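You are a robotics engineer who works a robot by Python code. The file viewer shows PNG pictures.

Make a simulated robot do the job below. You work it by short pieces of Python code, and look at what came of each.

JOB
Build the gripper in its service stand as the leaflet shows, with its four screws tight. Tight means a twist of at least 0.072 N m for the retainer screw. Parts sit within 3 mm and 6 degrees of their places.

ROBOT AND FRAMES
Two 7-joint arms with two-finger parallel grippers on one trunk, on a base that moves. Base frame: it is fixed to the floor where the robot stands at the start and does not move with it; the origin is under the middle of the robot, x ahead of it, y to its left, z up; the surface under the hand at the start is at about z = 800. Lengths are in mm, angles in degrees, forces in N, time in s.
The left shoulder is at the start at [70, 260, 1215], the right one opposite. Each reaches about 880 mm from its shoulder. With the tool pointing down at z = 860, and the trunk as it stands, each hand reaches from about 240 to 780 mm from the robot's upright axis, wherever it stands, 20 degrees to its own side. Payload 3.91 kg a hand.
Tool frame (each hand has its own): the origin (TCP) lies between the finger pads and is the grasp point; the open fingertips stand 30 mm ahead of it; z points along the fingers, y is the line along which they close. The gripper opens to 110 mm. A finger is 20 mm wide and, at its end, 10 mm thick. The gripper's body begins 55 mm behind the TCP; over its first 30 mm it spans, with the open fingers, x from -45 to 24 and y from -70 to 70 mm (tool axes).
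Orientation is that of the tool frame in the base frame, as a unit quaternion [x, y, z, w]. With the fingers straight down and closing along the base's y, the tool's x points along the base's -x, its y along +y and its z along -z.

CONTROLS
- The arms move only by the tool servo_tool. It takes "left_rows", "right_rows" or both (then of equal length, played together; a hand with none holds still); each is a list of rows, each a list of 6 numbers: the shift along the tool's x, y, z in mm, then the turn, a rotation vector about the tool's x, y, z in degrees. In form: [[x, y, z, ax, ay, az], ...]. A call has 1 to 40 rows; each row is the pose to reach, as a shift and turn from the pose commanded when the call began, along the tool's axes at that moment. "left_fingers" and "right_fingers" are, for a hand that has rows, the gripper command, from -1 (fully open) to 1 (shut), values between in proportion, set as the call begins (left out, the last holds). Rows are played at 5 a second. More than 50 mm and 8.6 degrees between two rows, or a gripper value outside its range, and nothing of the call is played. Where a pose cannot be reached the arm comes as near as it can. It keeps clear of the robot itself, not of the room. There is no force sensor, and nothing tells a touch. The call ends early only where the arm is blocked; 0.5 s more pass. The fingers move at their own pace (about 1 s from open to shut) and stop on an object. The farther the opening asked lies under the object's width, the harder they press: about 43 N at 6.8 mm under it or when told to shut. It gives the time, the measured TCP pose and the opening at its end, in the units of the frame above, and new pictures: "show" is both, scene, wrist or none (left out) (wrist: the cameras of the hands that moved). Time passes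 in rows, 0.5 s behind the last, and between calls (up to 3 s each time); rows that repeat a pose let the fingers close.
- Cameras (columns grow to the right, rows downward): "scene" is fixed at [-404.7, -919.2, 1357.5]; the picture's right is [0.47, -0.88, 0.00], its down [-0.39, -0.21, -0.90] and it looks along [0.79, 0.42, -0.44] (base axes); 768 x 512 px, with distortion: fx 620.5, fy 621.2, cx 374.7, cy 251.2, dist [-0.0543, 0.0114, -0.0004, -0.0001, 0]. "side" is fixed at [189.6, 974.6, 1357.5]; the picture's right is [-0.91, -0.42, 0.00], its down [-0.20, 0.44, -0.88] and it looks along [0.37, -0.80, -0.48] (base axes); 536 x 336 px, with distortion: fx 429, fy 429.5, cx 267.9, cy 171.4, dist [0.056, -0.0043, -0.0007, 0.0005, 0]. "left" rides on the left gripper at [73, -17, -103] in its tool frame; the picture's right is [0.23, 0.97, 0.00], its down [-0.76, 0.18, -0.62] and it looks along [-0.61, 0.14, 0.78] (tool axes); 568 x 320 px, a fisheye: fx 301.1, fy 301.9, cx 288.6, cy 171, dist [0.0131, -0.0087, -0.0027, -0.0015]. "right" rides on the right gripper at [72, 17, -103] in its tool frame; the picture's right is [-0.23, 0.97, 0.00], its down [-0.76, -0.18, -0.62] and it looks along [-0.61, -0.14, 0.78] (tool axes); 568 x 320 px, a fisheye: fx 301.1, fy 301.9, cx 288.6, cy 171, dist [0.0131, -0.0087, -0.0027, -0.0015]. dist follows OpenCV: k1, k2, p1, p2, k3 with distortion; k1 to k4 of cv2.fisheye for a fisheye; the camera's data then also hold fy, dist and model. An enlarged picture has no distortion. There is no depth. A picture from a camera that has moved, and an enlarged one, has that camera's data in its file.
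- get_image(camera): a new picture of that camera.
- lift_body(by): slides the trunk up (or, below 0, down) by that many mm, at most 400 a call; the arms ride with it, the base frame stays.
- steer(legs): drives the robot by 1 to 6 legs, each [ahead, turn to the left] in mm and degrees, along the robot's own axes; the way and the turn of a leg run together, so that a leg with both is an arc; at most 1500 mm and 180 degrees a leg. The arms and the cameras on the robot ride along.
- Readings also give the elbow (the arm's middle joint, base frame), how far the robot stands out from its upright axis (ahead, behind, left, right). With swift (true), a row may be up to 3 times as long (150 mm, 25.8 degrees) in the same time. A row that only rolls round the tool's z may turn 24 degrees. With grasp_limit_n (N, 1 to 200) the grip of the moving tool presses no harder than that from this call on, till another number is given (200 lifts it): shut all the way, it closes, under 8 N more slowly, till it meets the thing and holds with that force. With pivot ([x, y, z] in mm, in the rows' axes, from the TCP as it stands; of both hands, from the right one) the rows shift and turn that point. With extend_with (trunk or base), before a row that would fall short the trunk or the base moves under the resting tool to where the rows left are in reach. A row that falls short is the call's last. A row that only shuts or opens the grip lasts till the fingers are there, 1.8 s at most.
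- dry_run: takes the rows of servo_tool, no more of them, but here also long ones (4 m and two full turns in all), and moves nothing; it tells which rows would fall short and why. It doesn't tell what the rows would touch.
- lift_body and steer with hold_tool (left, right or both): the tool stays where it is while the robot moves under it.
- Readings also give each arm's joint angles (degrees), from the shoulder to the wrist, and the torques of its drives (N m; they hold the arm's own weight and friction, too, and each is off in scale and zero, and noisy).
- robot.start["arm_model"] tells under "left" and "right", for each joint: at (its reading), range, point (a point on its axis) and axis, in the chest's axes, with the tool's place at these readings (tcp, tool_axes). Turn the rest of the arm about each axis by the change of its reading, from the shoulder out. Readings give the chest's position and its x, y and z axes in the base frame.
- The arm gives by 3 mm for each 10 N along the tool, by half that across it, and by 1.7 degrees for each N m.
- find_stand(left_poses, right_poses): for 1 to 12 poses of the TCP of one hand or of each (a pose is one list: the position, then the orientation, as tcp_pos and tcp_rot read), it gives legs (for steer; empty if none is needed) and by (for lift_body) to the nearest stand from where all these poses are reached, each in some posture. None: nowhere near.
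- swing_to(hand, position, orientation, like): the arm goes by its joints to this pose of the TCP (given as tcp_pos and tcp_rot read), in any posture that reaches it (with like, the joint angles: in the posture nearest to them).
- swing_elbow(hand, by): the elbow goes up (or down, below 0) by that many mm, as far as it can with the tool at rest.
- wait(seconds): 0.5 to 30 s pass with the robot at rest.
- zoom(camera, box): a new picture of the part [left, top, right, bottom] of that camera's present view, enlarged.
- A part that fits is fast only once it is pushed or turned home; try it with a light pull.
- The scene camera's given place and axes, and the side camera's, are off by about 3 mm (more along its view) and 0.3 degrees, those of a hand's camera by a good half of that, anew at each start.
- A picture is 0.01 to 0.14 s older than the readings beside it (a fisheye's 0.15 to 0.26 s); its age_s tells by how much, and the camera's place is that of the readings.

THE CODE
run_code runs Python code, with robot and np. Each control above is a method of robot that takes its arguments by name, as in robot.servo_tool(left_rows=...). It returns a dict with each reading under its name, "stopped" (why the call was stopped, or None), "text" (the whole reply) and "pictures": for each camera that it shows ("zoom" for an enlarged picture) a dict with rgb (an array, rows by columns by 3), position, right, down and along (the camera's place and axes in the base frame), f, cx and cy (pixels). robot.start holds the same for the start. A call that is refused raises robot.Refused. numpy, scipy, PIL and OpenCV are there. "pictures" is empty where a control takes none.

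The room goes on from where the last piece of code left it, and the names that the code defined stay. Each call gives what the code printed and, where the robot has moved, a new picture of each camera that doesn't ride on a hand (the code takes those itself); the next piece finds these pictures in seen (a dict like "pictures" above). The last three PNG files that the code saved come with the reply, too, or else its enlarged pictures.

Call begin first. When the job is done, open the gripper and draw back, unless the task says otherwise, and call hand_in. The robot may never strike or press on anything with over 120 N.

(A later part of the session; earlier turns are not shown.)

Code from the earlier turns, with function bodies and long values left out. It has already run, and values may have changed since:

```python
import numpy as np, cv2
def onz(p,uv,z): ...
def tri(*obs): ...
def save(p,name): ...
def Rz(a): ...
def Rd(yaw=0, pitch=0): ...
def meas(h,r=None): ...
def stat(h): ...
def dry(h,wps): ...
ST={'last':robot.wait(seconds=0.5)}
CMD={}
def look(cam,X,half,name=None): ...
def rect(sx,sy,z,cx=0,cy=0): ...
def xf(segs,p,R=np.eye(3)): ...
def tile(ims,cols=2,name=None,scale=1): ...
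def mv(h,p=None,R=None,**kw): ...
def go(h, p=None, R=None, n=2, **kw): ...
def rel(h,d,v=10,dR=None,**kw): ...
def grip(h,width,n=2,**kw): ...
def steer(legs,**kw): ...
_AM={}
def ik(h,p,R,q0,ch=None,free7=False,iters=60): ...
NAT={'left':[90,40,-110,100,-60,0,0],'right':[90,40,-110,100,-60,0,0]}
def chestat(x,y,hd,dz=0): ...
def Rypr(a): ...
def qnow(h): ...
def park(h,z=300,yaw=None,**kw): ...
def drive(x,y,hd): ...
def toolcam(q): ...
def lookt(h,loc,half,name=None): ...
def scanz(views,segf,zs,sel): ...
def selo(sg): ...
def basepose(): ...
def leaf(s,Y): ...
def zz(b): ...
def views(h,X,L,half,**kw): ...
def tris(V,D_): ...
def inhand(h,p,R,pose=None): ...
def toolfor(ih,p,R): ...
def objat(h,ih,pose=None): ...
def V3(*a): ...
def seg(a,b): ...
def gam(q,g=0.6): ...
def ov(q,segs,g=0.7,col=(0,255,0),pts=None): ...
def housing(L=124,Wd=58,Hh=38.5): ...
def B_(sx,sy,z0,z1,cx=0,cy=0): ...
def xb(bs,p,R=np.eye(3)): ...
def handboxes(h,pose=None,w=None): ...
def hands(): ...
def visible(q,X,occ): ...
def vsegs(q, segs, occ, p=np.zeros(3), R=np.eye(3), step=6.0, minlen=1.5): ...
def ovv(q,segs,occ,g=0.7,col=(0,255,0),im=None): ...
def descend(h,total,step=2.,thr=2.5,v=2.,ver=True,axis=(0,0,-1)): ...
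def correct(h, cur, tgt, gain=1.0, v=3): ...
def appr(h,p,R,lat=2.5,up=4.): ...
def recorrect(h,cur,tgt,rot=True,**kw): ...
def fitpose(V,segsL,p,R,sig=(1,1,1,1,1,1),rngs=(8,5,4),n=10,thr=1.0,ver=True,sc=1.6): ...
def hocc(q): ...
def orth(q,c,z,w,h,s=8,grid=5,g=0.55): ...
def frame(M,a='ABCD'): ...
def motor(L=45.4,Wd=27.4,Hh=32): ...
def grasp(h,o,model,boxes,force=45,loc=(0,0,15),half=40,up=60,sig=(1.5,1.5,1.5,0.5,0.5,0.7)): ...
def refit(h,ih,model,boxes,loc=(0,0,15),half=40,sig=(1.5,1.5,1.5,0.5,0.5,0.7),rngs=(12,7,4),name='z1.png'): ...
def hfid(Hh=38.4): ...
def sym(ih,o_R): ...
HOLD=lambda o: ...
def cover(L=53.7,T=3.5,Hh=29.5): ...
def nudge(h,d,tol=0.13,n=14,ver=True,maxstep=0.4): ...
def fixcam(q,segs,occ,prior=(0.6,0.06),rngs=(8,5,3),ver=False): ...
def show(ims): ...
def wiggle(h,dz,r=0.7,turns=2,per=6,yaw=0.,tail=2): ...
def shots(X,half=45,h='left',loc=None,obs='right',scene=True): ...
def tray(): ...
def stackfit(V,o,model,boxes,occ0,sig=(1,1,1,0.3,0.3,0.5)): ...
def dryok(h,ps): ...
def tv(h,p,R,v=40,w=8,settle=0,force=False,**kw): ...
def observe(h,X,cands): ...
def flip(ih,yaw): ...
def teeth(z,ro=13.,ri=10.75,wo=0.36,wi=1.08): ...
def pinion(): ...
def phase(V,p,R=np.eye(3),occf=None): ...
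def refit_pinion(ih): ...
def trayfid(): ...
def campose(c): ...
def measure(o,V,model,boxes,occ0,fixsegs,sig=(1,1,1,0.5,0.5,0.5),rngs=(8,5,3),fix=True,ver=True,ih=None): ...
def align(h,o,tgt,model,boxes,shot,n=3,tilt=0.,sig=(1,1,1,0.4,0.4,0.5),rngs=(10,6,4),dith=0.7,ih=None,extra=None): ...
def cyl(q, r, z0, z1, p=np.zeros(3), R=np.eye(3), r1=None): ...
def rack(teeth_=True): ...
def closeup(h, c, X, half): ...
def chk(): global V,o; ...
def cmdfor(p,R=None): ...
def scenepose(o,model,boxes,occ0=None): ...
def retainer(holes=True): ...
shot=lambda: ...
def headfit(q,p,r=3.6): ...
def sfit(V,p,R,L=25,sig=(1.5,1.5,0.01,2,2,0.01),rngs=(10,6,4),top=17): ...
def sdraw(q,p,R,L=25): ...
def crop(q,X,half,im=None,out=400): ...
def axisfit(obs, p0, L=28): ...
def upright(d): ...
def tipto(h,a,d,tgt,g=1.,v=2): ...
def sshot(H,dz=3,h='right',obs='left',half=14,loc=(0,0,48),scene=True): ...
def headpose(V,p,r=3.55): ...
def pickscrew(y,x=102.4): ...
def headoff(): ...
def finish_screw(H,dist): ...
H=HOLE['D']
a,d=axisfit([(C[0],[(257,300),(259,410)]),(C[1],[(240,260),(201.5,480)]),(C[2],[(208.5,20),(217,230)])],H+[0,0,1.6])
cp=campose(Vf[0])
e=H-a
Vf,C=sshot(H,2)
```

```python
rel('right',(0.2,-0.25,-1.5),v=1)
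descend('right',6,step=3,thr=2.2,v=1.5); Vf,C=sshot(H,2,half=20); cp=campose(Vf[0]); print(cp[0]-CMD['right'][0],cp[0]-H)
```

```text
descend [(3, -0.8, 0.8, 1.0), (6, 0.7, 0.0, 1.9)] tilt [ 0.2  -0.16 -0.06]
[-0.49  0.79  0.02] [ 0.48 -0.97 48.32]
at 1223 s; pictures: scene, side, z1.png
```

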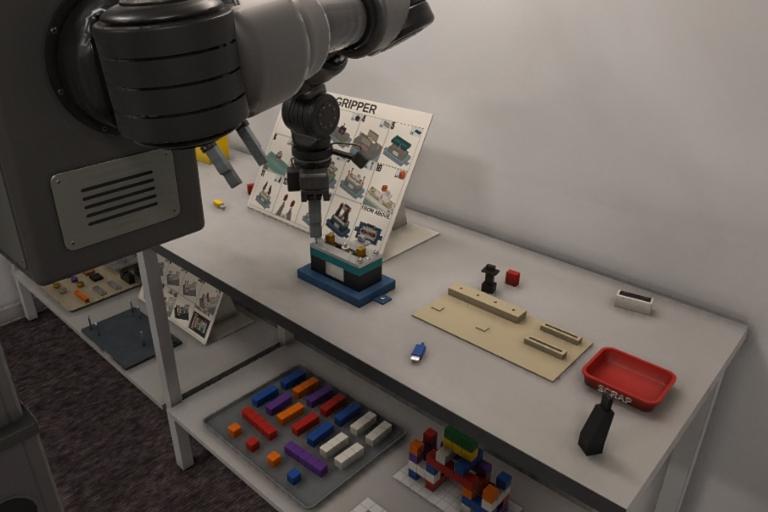

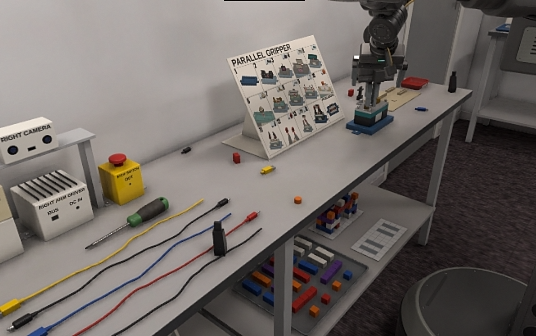

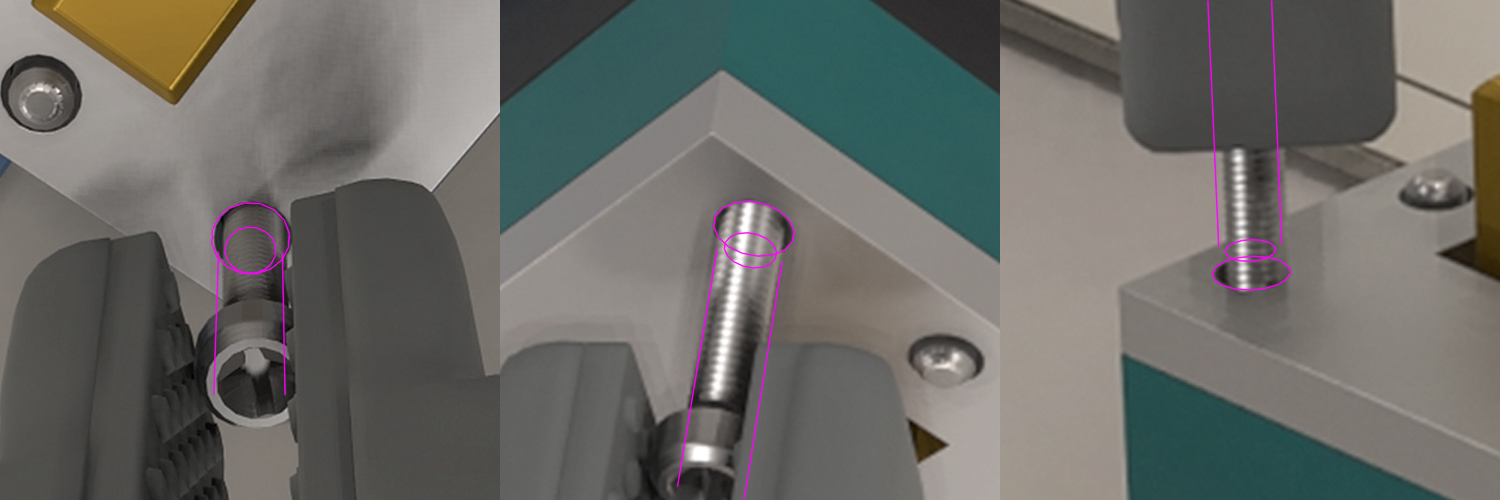

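```python
rel('right',(-0.1,0.5,0),v=1); Vf,C=finish_screw(H,13)
```

```text
descend [(2.6, -1.6, 2.1, 0.8), (5.2, -0.4, 0.2, -0.4), (7.8, -0.8, 0.1, 0.7), (10.4, -0.2, 0.3, 0.9), (13.0, -0.7, 0.4, -1.1)] tilt [ 0.2  -0.16 -0.06]
[-0.36  0.87 -1.3 ] [ 0.51 -0.38 34.  ]
at 1231 s; pictures: scene, side, z1.png
```

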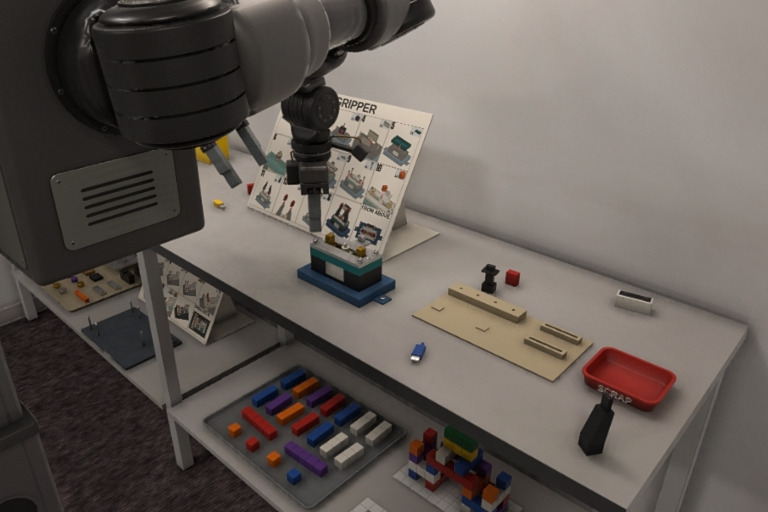

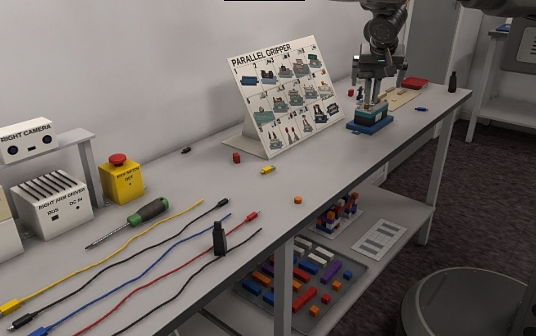

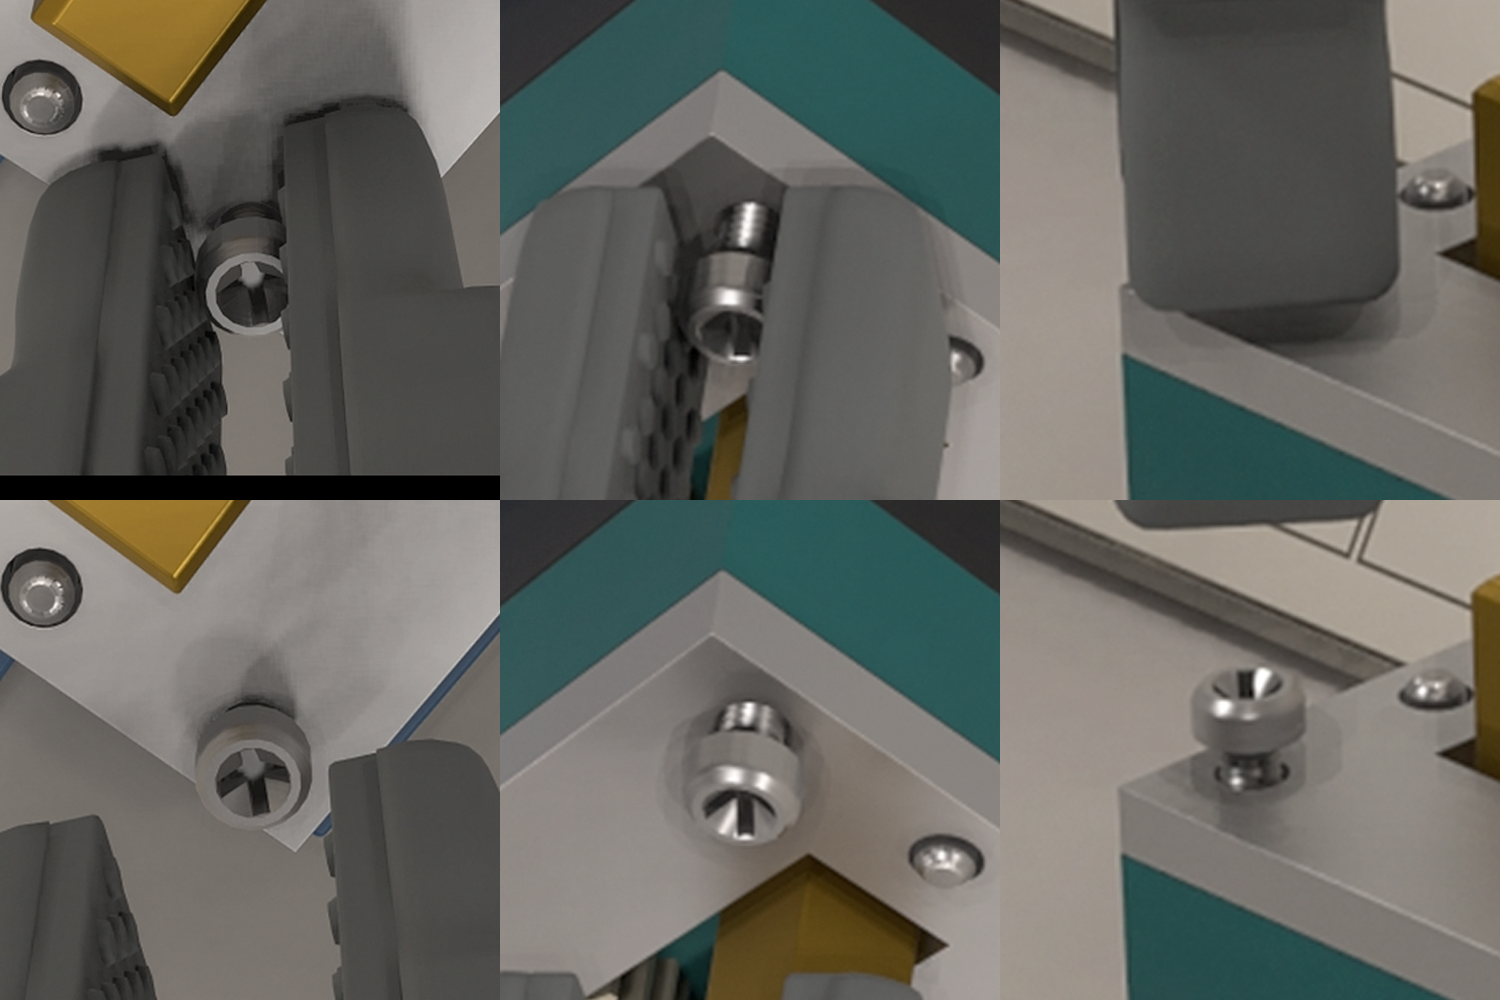

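```python
mv('right',CMD['right'][0]+[0,0,60]); tv('right',V3(-20,-120,220),Rd(100))
park('left',z=280); park('right',z=280,width=110)
for hd in (0,-10,-20):
  for y0 in (500,560,620,700):
    ch=chestat(-505,y0,hd,0); out=[]
    for yaw in(-90,-270):
        q,e,m=ik('left',V3(128,850,35),Rd(yaw),NAT['left'],ch); out.append((round(e,1),round(m),round(q[6])))
    print(hd,y0,out)
```

```text
0 500 [(np.float64(0.0), 22, 36), (np.float64(0.0), 22, -144)]
0 560 [(np.float64(0.0), 22, 43), (np.float64(0.0), 22, -137)]
0 620 [(np.float64(0.0), 22, 49), (np.float64(0.0), 22, -131)]
0 700 [(np.float64(0.0), 22, 55), (np.float64(0.0), 22, -125)]
-10 500 [(np.float64(0.0), 22, 40), (np.float64(0.0), 22, -140)]
-10 560 [(np.float64(0.0), 22, 49), (np.float64(0.0), 22, -131)]
-10 620 [(np.float64(0.0), 22, 56), (np.float64(0.0), 22, -124)]
-10 700 [(np.float64(0.0), 23, 63), (np.float64(0.0), 23, -117)]
-20 500 [(np.float64(0.0), 20, 42), (np.float64(0.0), 20, -138)]
-20 560 [(np.float64(0.0), 21, 51), (np.float64(0.0), 21, -129)]
-20 620 [(np.float64(0.0), 21, 59), (np.float64(0.0), 22, -121)]
-20 700 [(np.float64(0.0), 22, 68), (np.float64(0.0), 22, -112)]
at 1238 s; pictures: scene, side
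```

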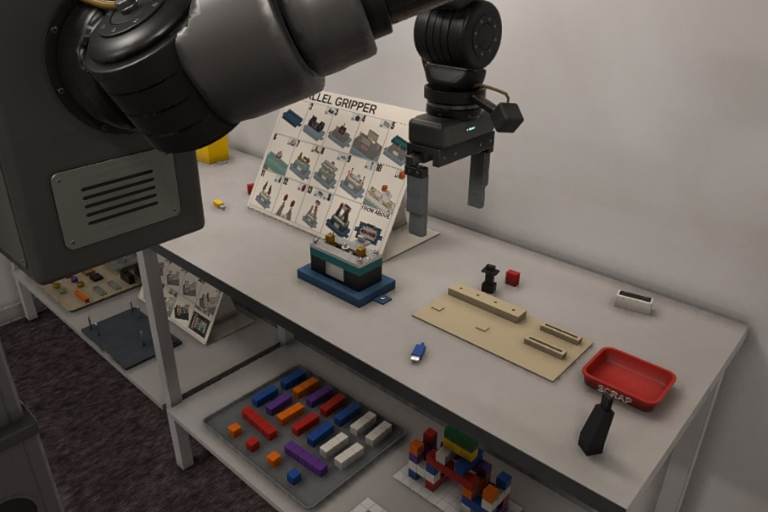

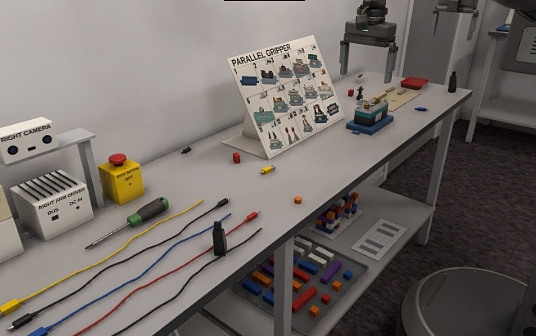

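```python
drive(-507,630,-10)
SD=V3(128,860,12)
VD=views('left',SD,[(-90,0,300,20),(-30,20,300,20),(-140,20,300,20)],130)
tile([gam(q,0.8) for q in VD],3,'z1.png')
```

```text
base [-508.99   -1.62  -88.38]
base [-507.01   -2.86  -90.08]
base [-505.48  626.46  -90.28]
base [-505.17  630.37  -12.08]
(-140, 20, 300, 20) path bad: m7 61 margin -7 err 0.0 q [  96.   22. -154.   35.  -54.   70.  -13.]
at 1258 s; pictures: scene, side, z1.png
```

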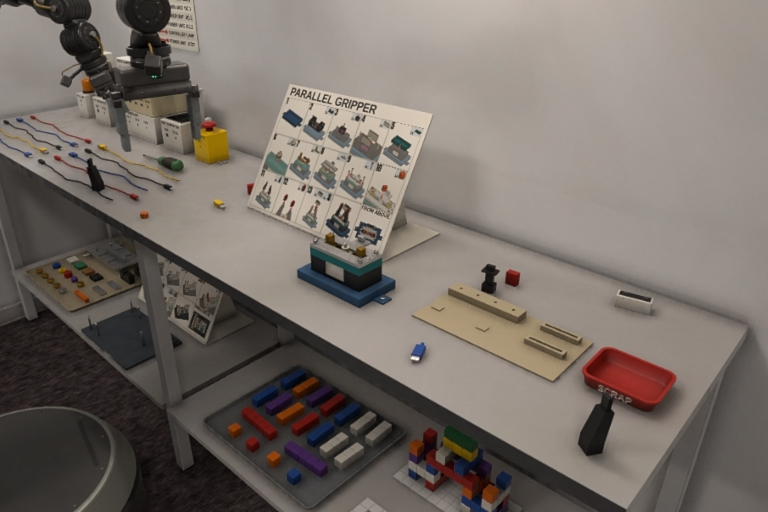

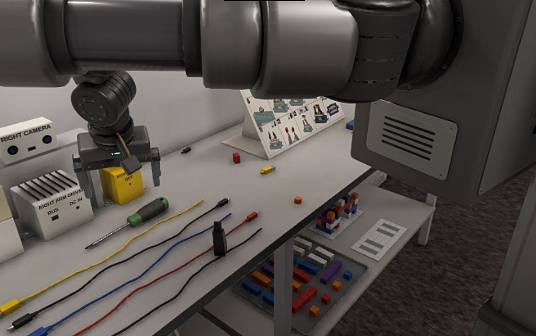

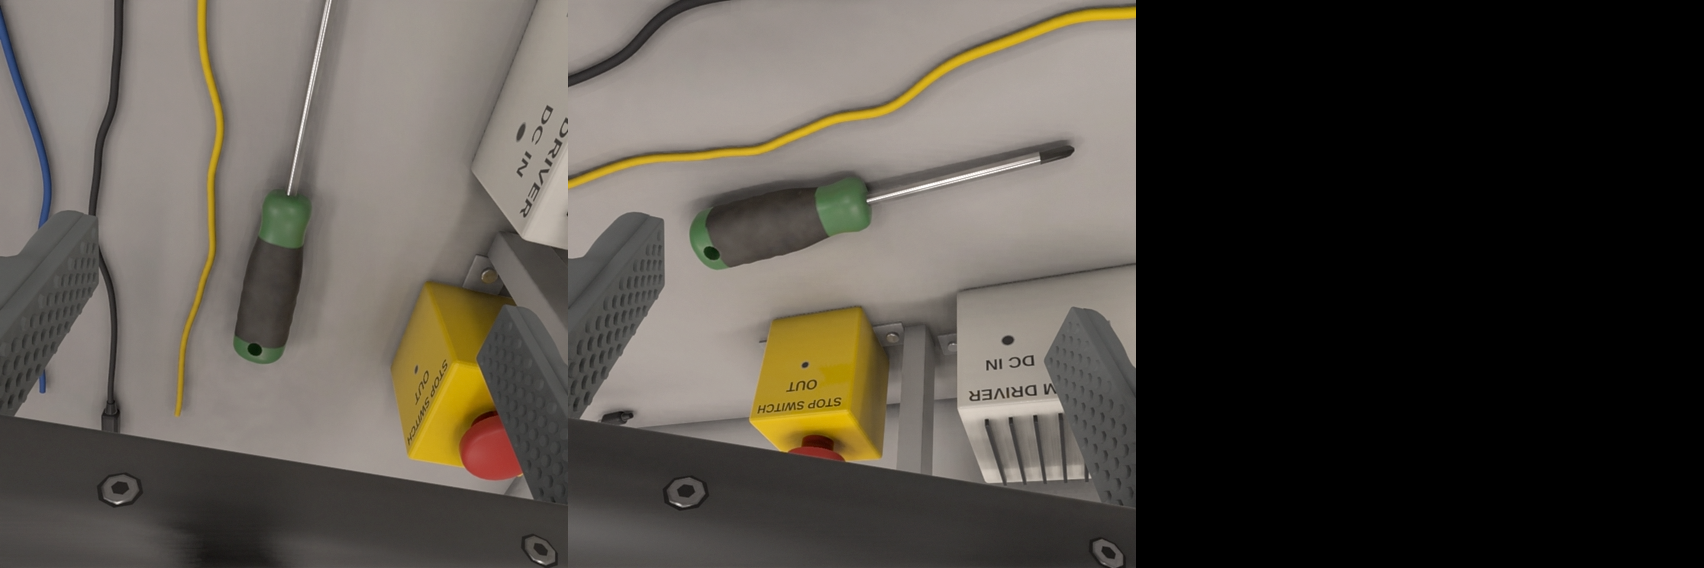

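```python
print('junction',tri((VD[0],(290,194)),(VD[1],(300,201))))
print('hole',tri((VD[0],(254,349)),(VD[1],(143,253))))
print('switch corners',tri((VD[0],(429,283)),(VD[1],(293,307))),onz(VD[1],(204,321),0),'driver box',onz(VD[1],(390,292),0),onz(VD[0],(472,170),0))
print('tip',onz(VD[1],(506,149),12),onz(VD[1],(506,149),3))
a=orth(VD[0],(128,860),14,240,70,s=6,grid=10,g=0.8); b=orth(VD[1],(128,860),14,240,70,s=6,grid=10,g=0.8); tile([a,b],1,'z1.png')
t=look('left',(128,960,12),18); save(gam(t,0.6),'z2.png'); s=look('side',(128,860,12),70); save(gam(s,0.8),'z3.png')
```

```text
junction (array([126.35, 865.65,  11.81]), [0.01, 0.01])
hole (array([122.91, 778.39,  31.7 ]), [0.19, 0.19])
switch corners (array([219.51, 827.54,  -0.4 ]), [0.5, 0.5]) [219.24 759.45   0.  ] driver box [218.7  895.44   0.  ] [217.98 895.04   0.  ]
tip [121.99 967.06  12.  ] [128.62 967.95   3.  ]
at 1258 s; pictures: z1.png, z2.png, z3.png
```

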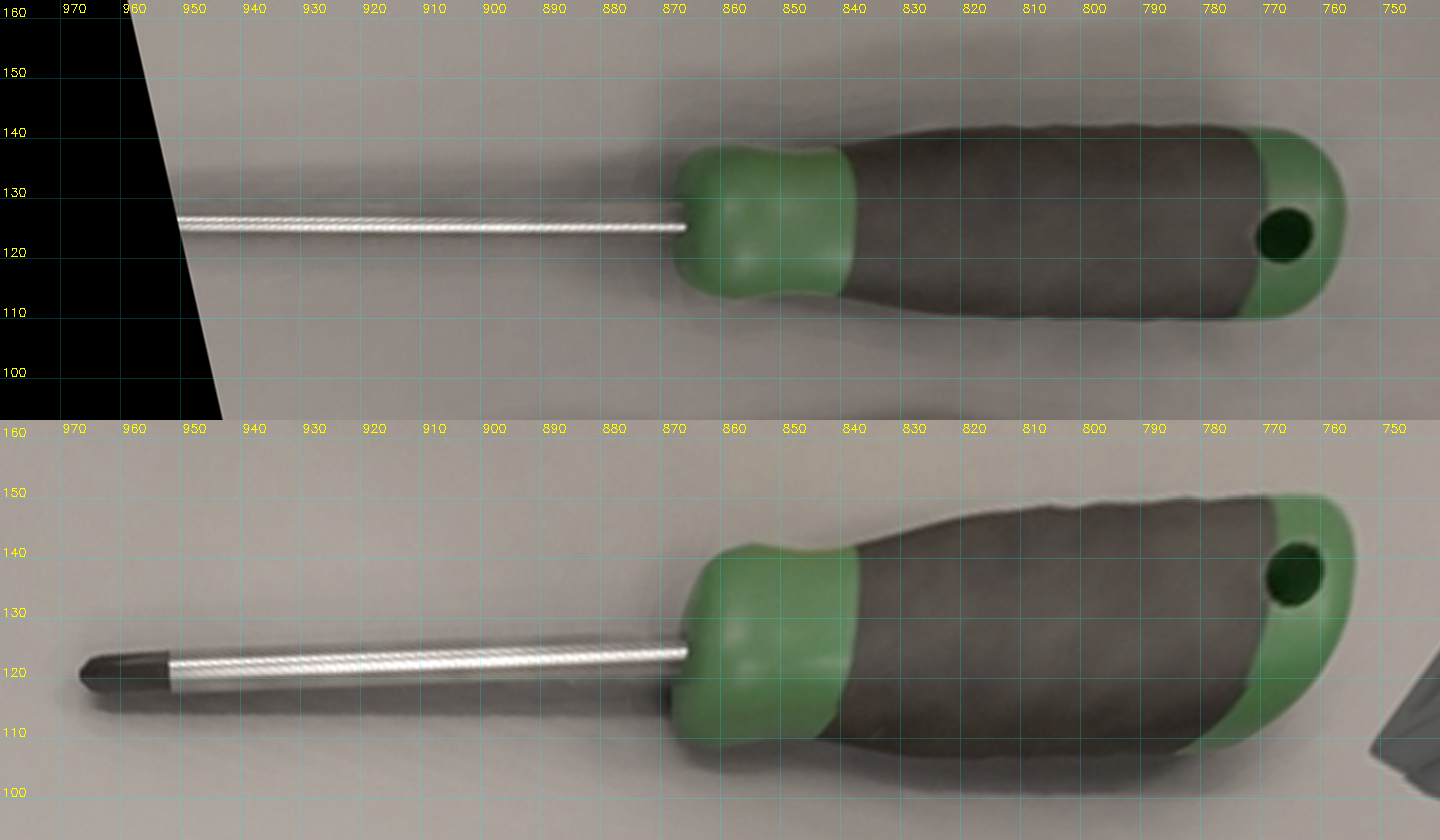

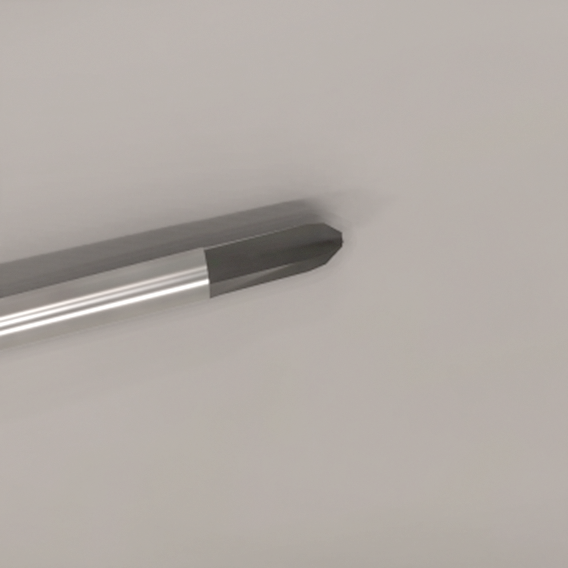

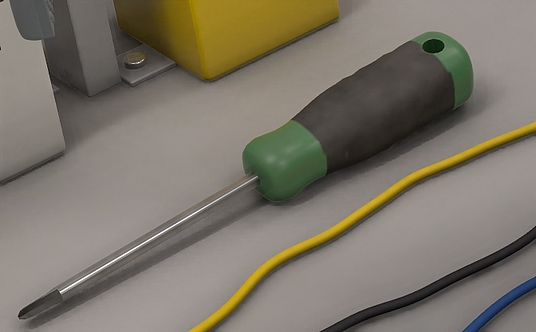

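```python
SD0=dict(j=V3(126.35,865.65,11.8),tip=V3(127.6,967.8,4.5))
tv('left',V3(126.2,852,150),Rd(-90),width=50); go('left',V3(126.2,852,75),Rd(-90),n=2,v=15)
q=lookt('left',(0,0,50),50); s=look('side',(126,852,30),70)
tp,tR=meas('left'); sg=[seg((0,0,30),(0,0,75))]+rect(20,50,72)
tile([ov(q,xf(sg,tp,tR),0.8),ov(s,xf(sg,tp,tR),0.8)],2,'z1.png'); stat('left')
```

```text
left p [126.13 850.1   74.  ] ypr [-89.89  -0.     0.  ] w 50.2 q [92.1, 34.0, -124.5, 79.6, -57.5, 7.4, 59.1] dcmd [-0.07 -1.9  -1.  ]
at 1264 s; pictures: scene, side, z1.png
```

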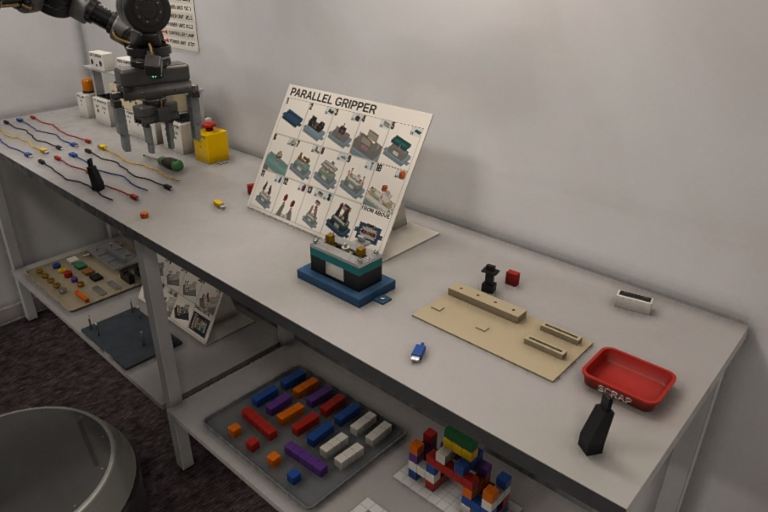

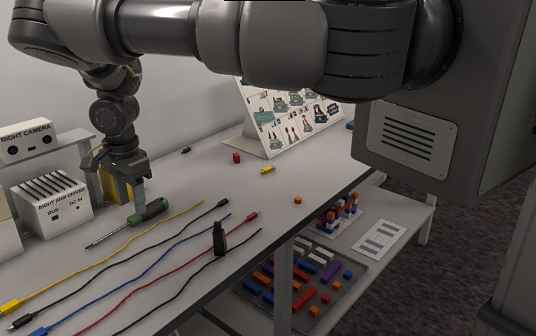

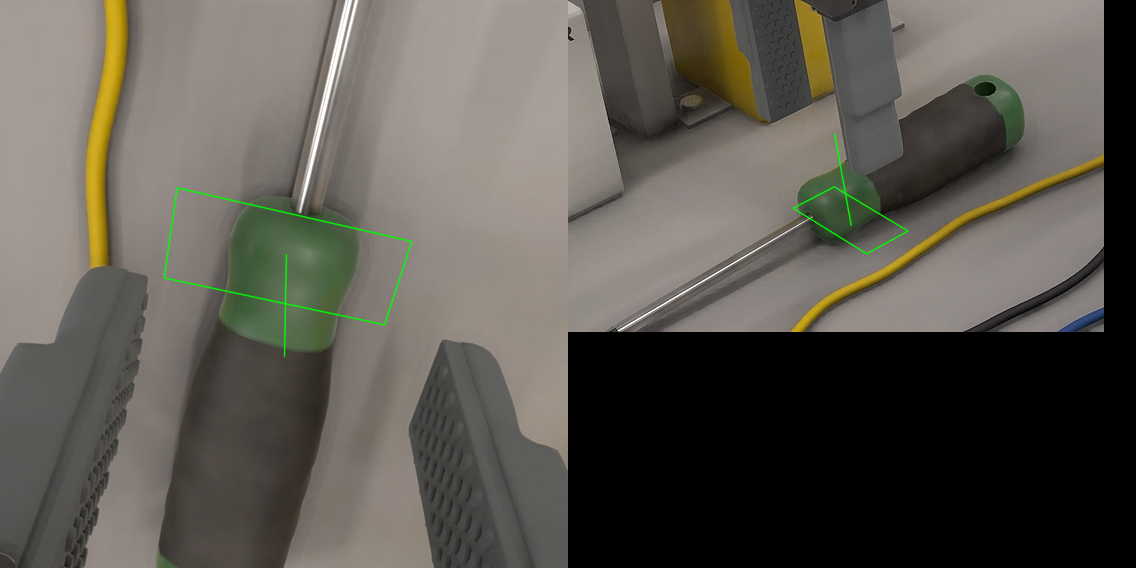

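```python
mv('left',V3(126.6,852,42),v=8,free=False); mv('left',V3(126.6,852,34.5),v=2.5,free=False); stat('left')
SDG=(meas('left'),CMD['left'],basepose())
print(grip('left',0,8,grasp_limit_n=45)); a=lookt('left',(0,0,22),60)
rel('left',(0,0,10),v=3); rel('left',(0,0,40),v=8); stat('left')
b=lookt('left',(0,0,22),60); s=look('side',meas('left')[0]-[0,-10,22],80); tile([gam(a,0.8),gam(b,0.8),gam(s,0.8)],3,'z1.png')
```

```text
left p [126.42 851.73  34.3 ] ypr [-89.89  -0.     0.  ] w 50.2 q [88.6, 31.6, -128.3, 75.4, -51.7, 8.0, 58.8] dcmd [-0.18 -0.27 -0.2 ]
26.4
left p [126.63 854.48  83.9 ] ypr [-89.89   0.02  -0.16] w 26.4 q [94.2, 34.0, -126.7, 80.7, -56.5, 8.7, 60.1] dcmd [ 0.03  2.48 -0.6 ]
at 1272 s; pictures: scene, side, z1.png
```

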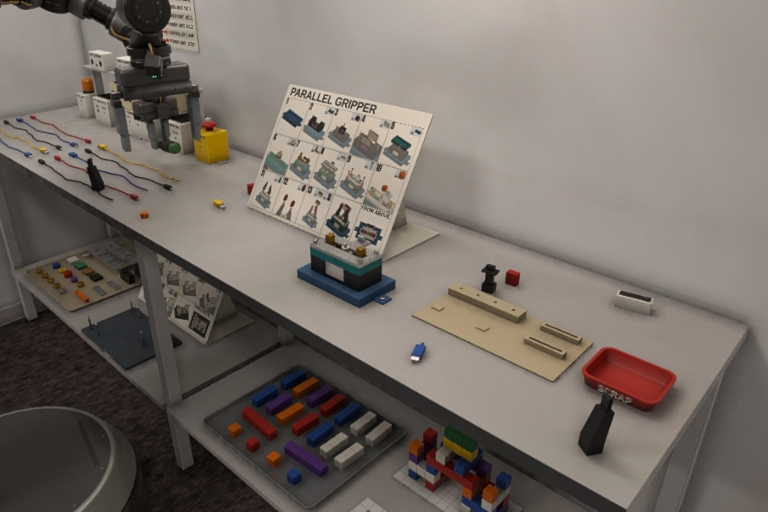

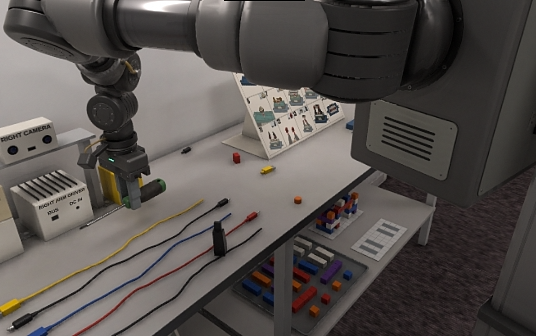

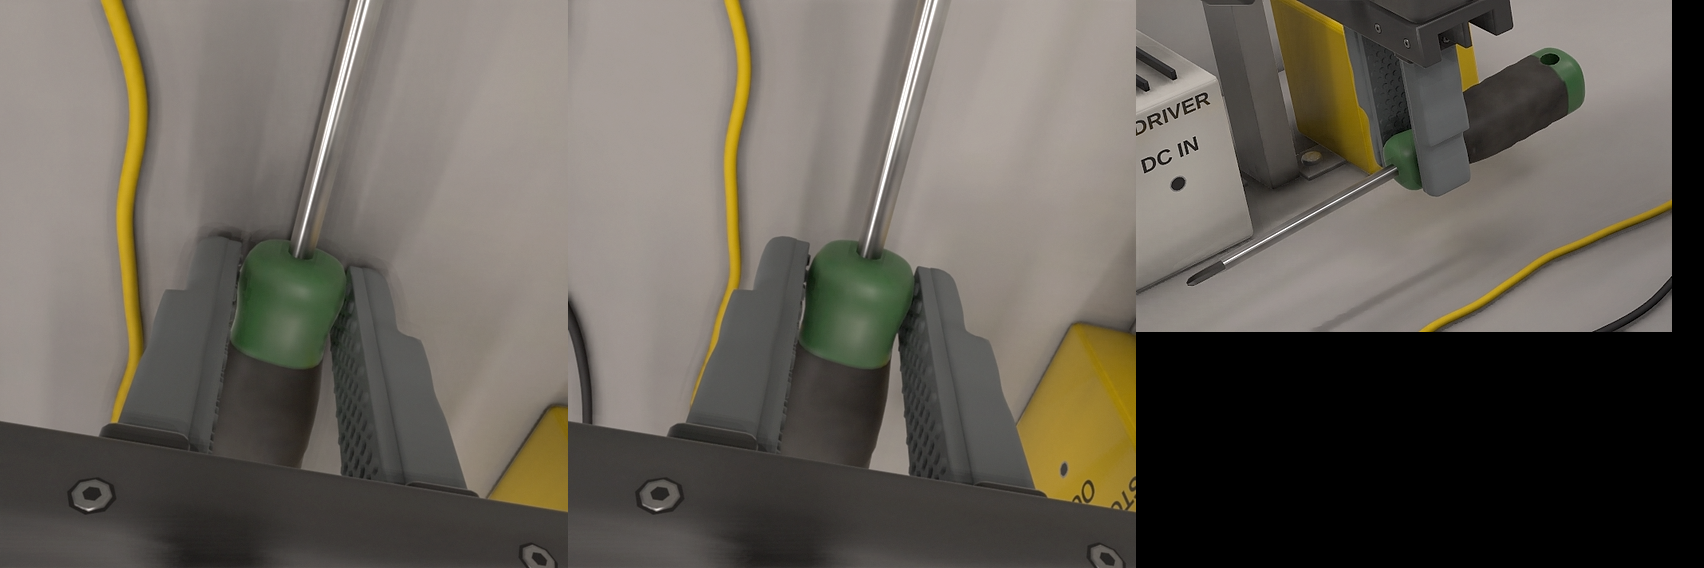

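```python
gp,gR=SDG[0]; jL=gR.T@(SD0['j']-gp); tL=gR.T@(SD0['tip']-gp); print(jL,tL)
mv('left',V3(100,830,260),v=20)
steer([[0,-basepose()[2]]])
b=basepose(); print(_AM['left'][7].T)
for th in (35,45,55):
  for P in (V3(0,b[1],220),V3(-40,b[1],220),V3(0,b[1],300),V3(0,b[1]+40,220)):
    RL=Rd(-90,th); u=RL@(tL-jL); u/=np.linalg.norm(u); j=P+RL@jL; pr=j-u*80; RR=Rd(90,90-th-4)
    ql,el,ml=ik('left',P,RL,qnow('left')); qr,er,mr=ik('right',pr,RR,qnow('right'))
    print(th,P,round(el,1),round(ml),ql.round(),'|',round(er,1),round(mr),qr.round())
```

```text
[13.92 -0.05 22.5 ] [116.06   1.41  29.8 ]
base [-503.76  630.53    0.72]
[[ -66.  -23. -147.    2.  -84. -115. -172.]
 [ 170.  147.  147.  144.   84.  115.  172.]]
35 [  0.   630.53 220.  ] 0.0 41 [  94.   21. -103.  103.  -43.    6.   83.] | 0.0 35 [ 85.  39. -94. 109. -36.  12.  73.]
35 [-40.   630.53 220.  ] 0.0 32 [  94.   23. -102.  112.  -44.    0.   88.] | 0.0 26 [ 86.  42. -96. 118. -34.   6.  76.]
35 [  0.   630.53 300.  ] 0.0 39 [ 104.   22. -103.  105.  -44.   13.   91.] | 0.0 32 [ 96.  40. -95. 112. -37.  16.  82.]
35 [  0.   670.53 220.  ] 0.0 38 [  94.   27. -103.  106.  -44.    7.   80.] | 0.0 36 [ 85.  34. -94. 108. -36.   8.  75.]
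45 [  0.   630.53 220.  ] 0.0 40 [ 87.  27. -97. 104. -38.   6.  77.] | 0.0 34 [  94.   34. -100.  110.  -42.   10.   80.]
45 [-40.   630.53 220.  ] 0.0 31 [ 86.  28. -97. 113. -38.  -0.  81.] | 0.0 26 [  95.   36. -100.  118.  -41.    5.   84.]
45 [  0.   630.53 300.  ] 0.0 37 [ 97.  27. -97. 107. -39.  11.  86.] | 0.0 33 [ 105.   34. -100.  111.  -42.   18.   87.]
45 [  0.   670.53 220.  ] 0.0 38 [ 87.  32. -97. 106. -39.   8.  74.] | 0.0 36 [  94.   29. -100.  108.  -41.    8.   83.]
55 [  0.   630.53 220.  ] 0.0 40 [ 79.  31. -92. 104. -33.   7.  71.] | 0.0 36 [ 103.   27. -105.  108.  -46.   11.   86.]
55 [-40.   630.53 220.  ] 0.0 31 [ 78.  33. -93. 113. -32.   1.  73.] | 0.0 27 [ 103.   29. -105.  117.  -46.    6.   92.]
55 [  0.   630.53 300.  ] 0.0 36 [ 89.  32. -92. 108. -34.  11.  81.] | 0.0 35 [ 113.   27. -105.  109.  -47.   20.   92.]
55 [  0.   670.53 220.  ] 0.0 38 [ 79.  36. -92. 106. -33.  11.  69.] | 0.0 38 [ 103.   22. -105.  106.  -46.   10.   89.]
at 1277 s; pictures: scene, side
```

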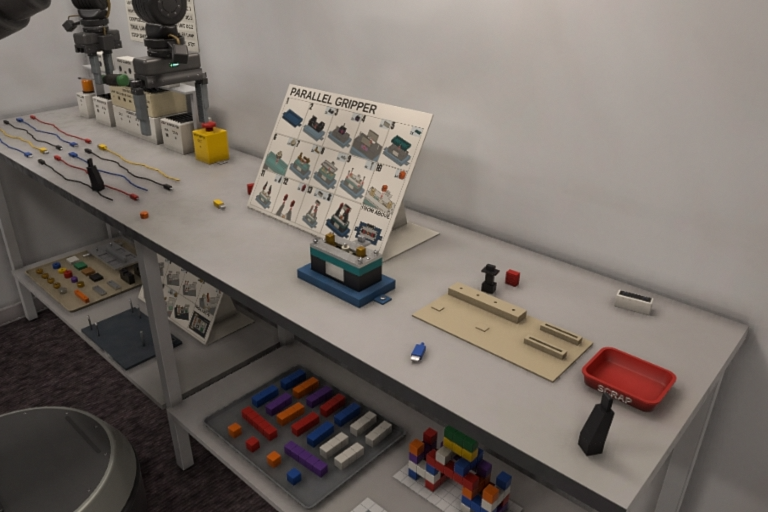

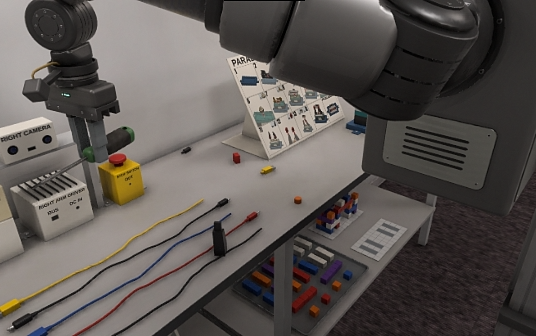

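```python
PL=V3(0,670,220); RL=Rd(-90,45)
tv('left',PL,RL,settle=1)
lp,lR=meas('left'); j=lp+lR@jL; u=lR@(tL-jL); u/=np.linalg.norm(u); print(j,u)
RR=Rd(90,np.degrees(np.arctan2(u[1],-u[2]))); pr=j-u*80
tv('right',pr-u*100,RR,width=56,settle=1)
PROF=[(-102,6),(-100,10),(-96,14),(-90,15.7),(-50,15.7),(-38,14.8),(-25,12),(-18,11.7),(-9,12.5),(-3,11),(0,7)]
def dpose(j,u):
    x=V3(1,0,0); x=x-u*(x@u); x/=np.linalg.norm(x); return j,np.c_[x,np.cross(u,x),u]
def dsegs(q,o,handle=True,shaft=True):
    s=[]
    if handle:
        for (z0,r0),(z1,r1) in zip(PROF[2:-1],PROF[3:]): s+=cyl(q,r0,z0,z1,*o,r1=r1)
    if shaft: s+=cyl(q,3,1,44,*o)+cyl(q,3,44,86,*o)
    return s
oD=dpose(j,u)
Vh=[look('right',j-u*50,70),look('side',j-u*0,110),look('left',j+u*30,80)]
show([ov(q,xf(dsegs(q,oD)+[seg((0,0,-102),(0,0,102.4))],*oD),0.8) for q in Vh])
```

```text
[  0.69 663.42 195.67] [ 0.01  0.65 -0.76]
at 1284 s; pictures: scene, side, z1.png, z2.png
```

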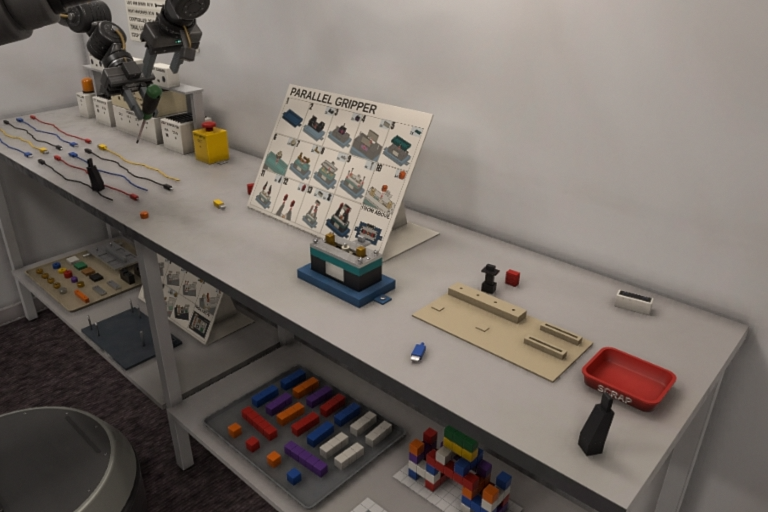

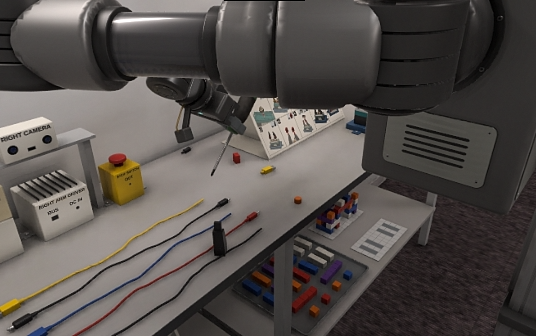

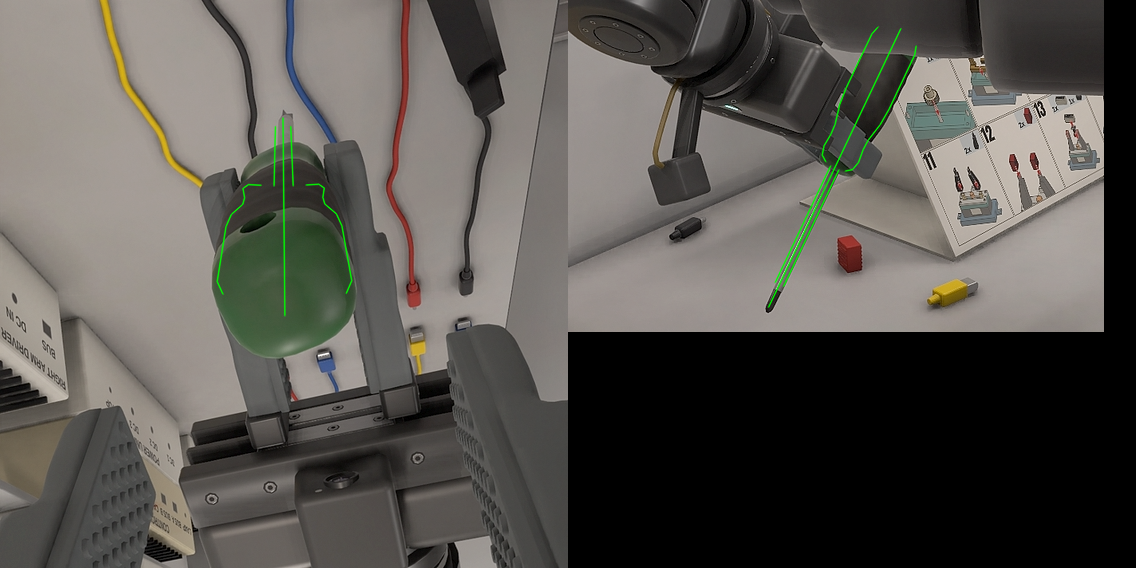

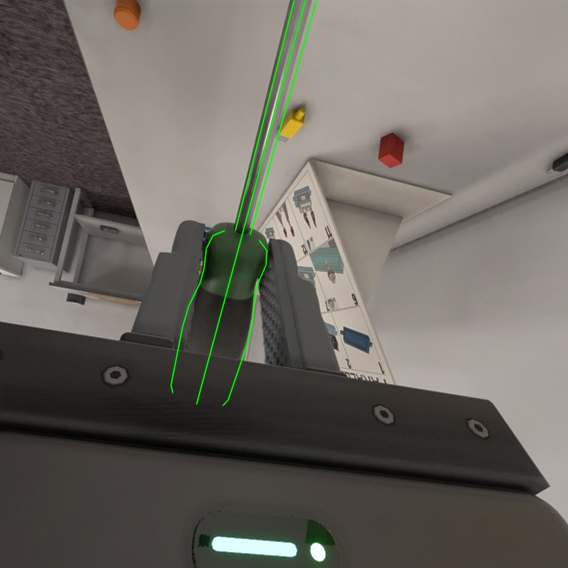

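```python
qt=look('left',j+u*100,20); qr=look('right',j+u*100,25); qs=look('side',j+u*100,40); qb=look('right',j-u*95,30)
tile([ov(q,xf([seg((0,0,60),(0,0,102.4))],*oD),0.7) for q in (qt,qr,qs)]+[ov(qb,xf(rect(31,31,-92),*oD),0.7)],2,'z1.png')
print(dry('right',[(pr-u*d,RR) for d in (80,60,40,20,10,0,-10)]))
```

```text
look: outside [ 355.69 -106.94]
every row is in reach
at 1284 s; pictures: scene, side, z1.png
```

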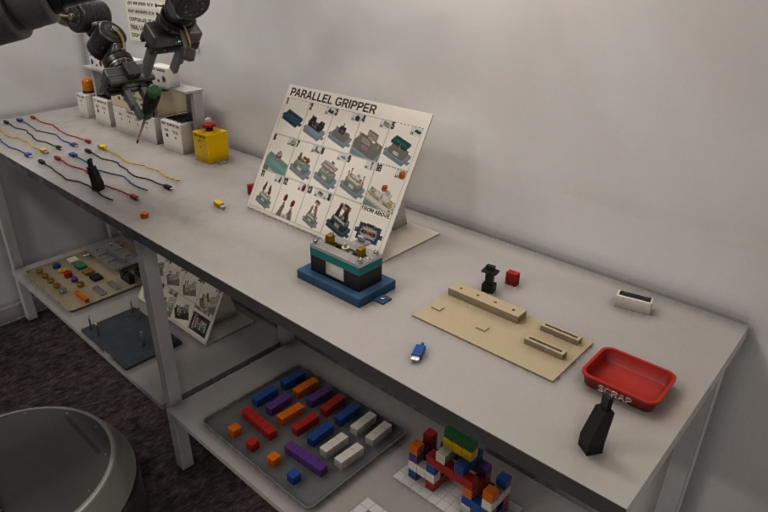

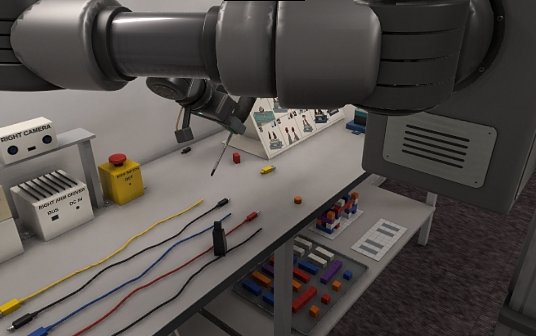

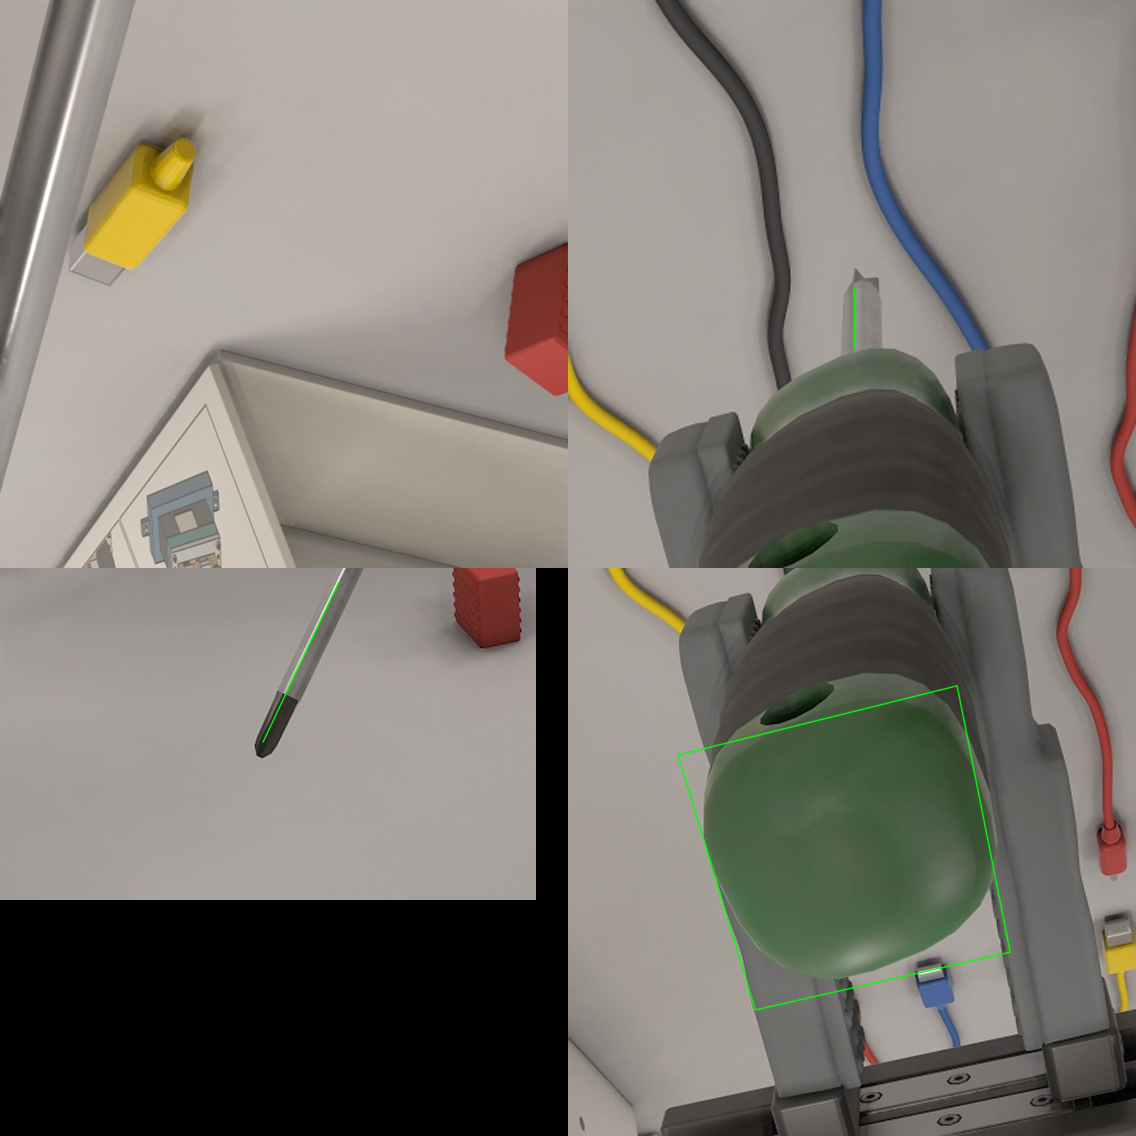

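```python
RR2=RR@Rz(-11); pr=j-u*78+V3(-0.2,0,0)
go('right',pr-u*65,RR2,n=2,v=10)
q0=lookt('right',(0,0,50),35)
mv('right',pr,RR2,v=6,free=False); stat('right'); stat('left')
q1=lookt('right',(0,0,40),70); q2=look('scene',j-u*30,130); q3=look('left',j-u*30,60)
tp,tR=q0['tool']
tile([ov(q0,xf(rect(31,31,51),tp,tR),0.7),gam(q1,0.7),gam(q2,0.7),gam(q3,0.7)],2,'z1.png')
```

```text
right p [ -0.63 613.32 256.  ] ypr [104.65  39.79 -10.04] w 55.6 q [97.5, 27.8, -104.7, 107.9, -36.6, 8.3, 73.1] dcmd [-0.45  0.82  1.25]
left p [ -0.43 669.64 220.1 ] ypr [-89.56  45.15  -0.36] w 26.3 q [89.1, 32.0, -101.6, 106.4, -35.1, 8.5, 75.7] dcmd [-0.43 -0.36  0.1 ]
at 1291 s; pictures: scene, side, z1.png
```

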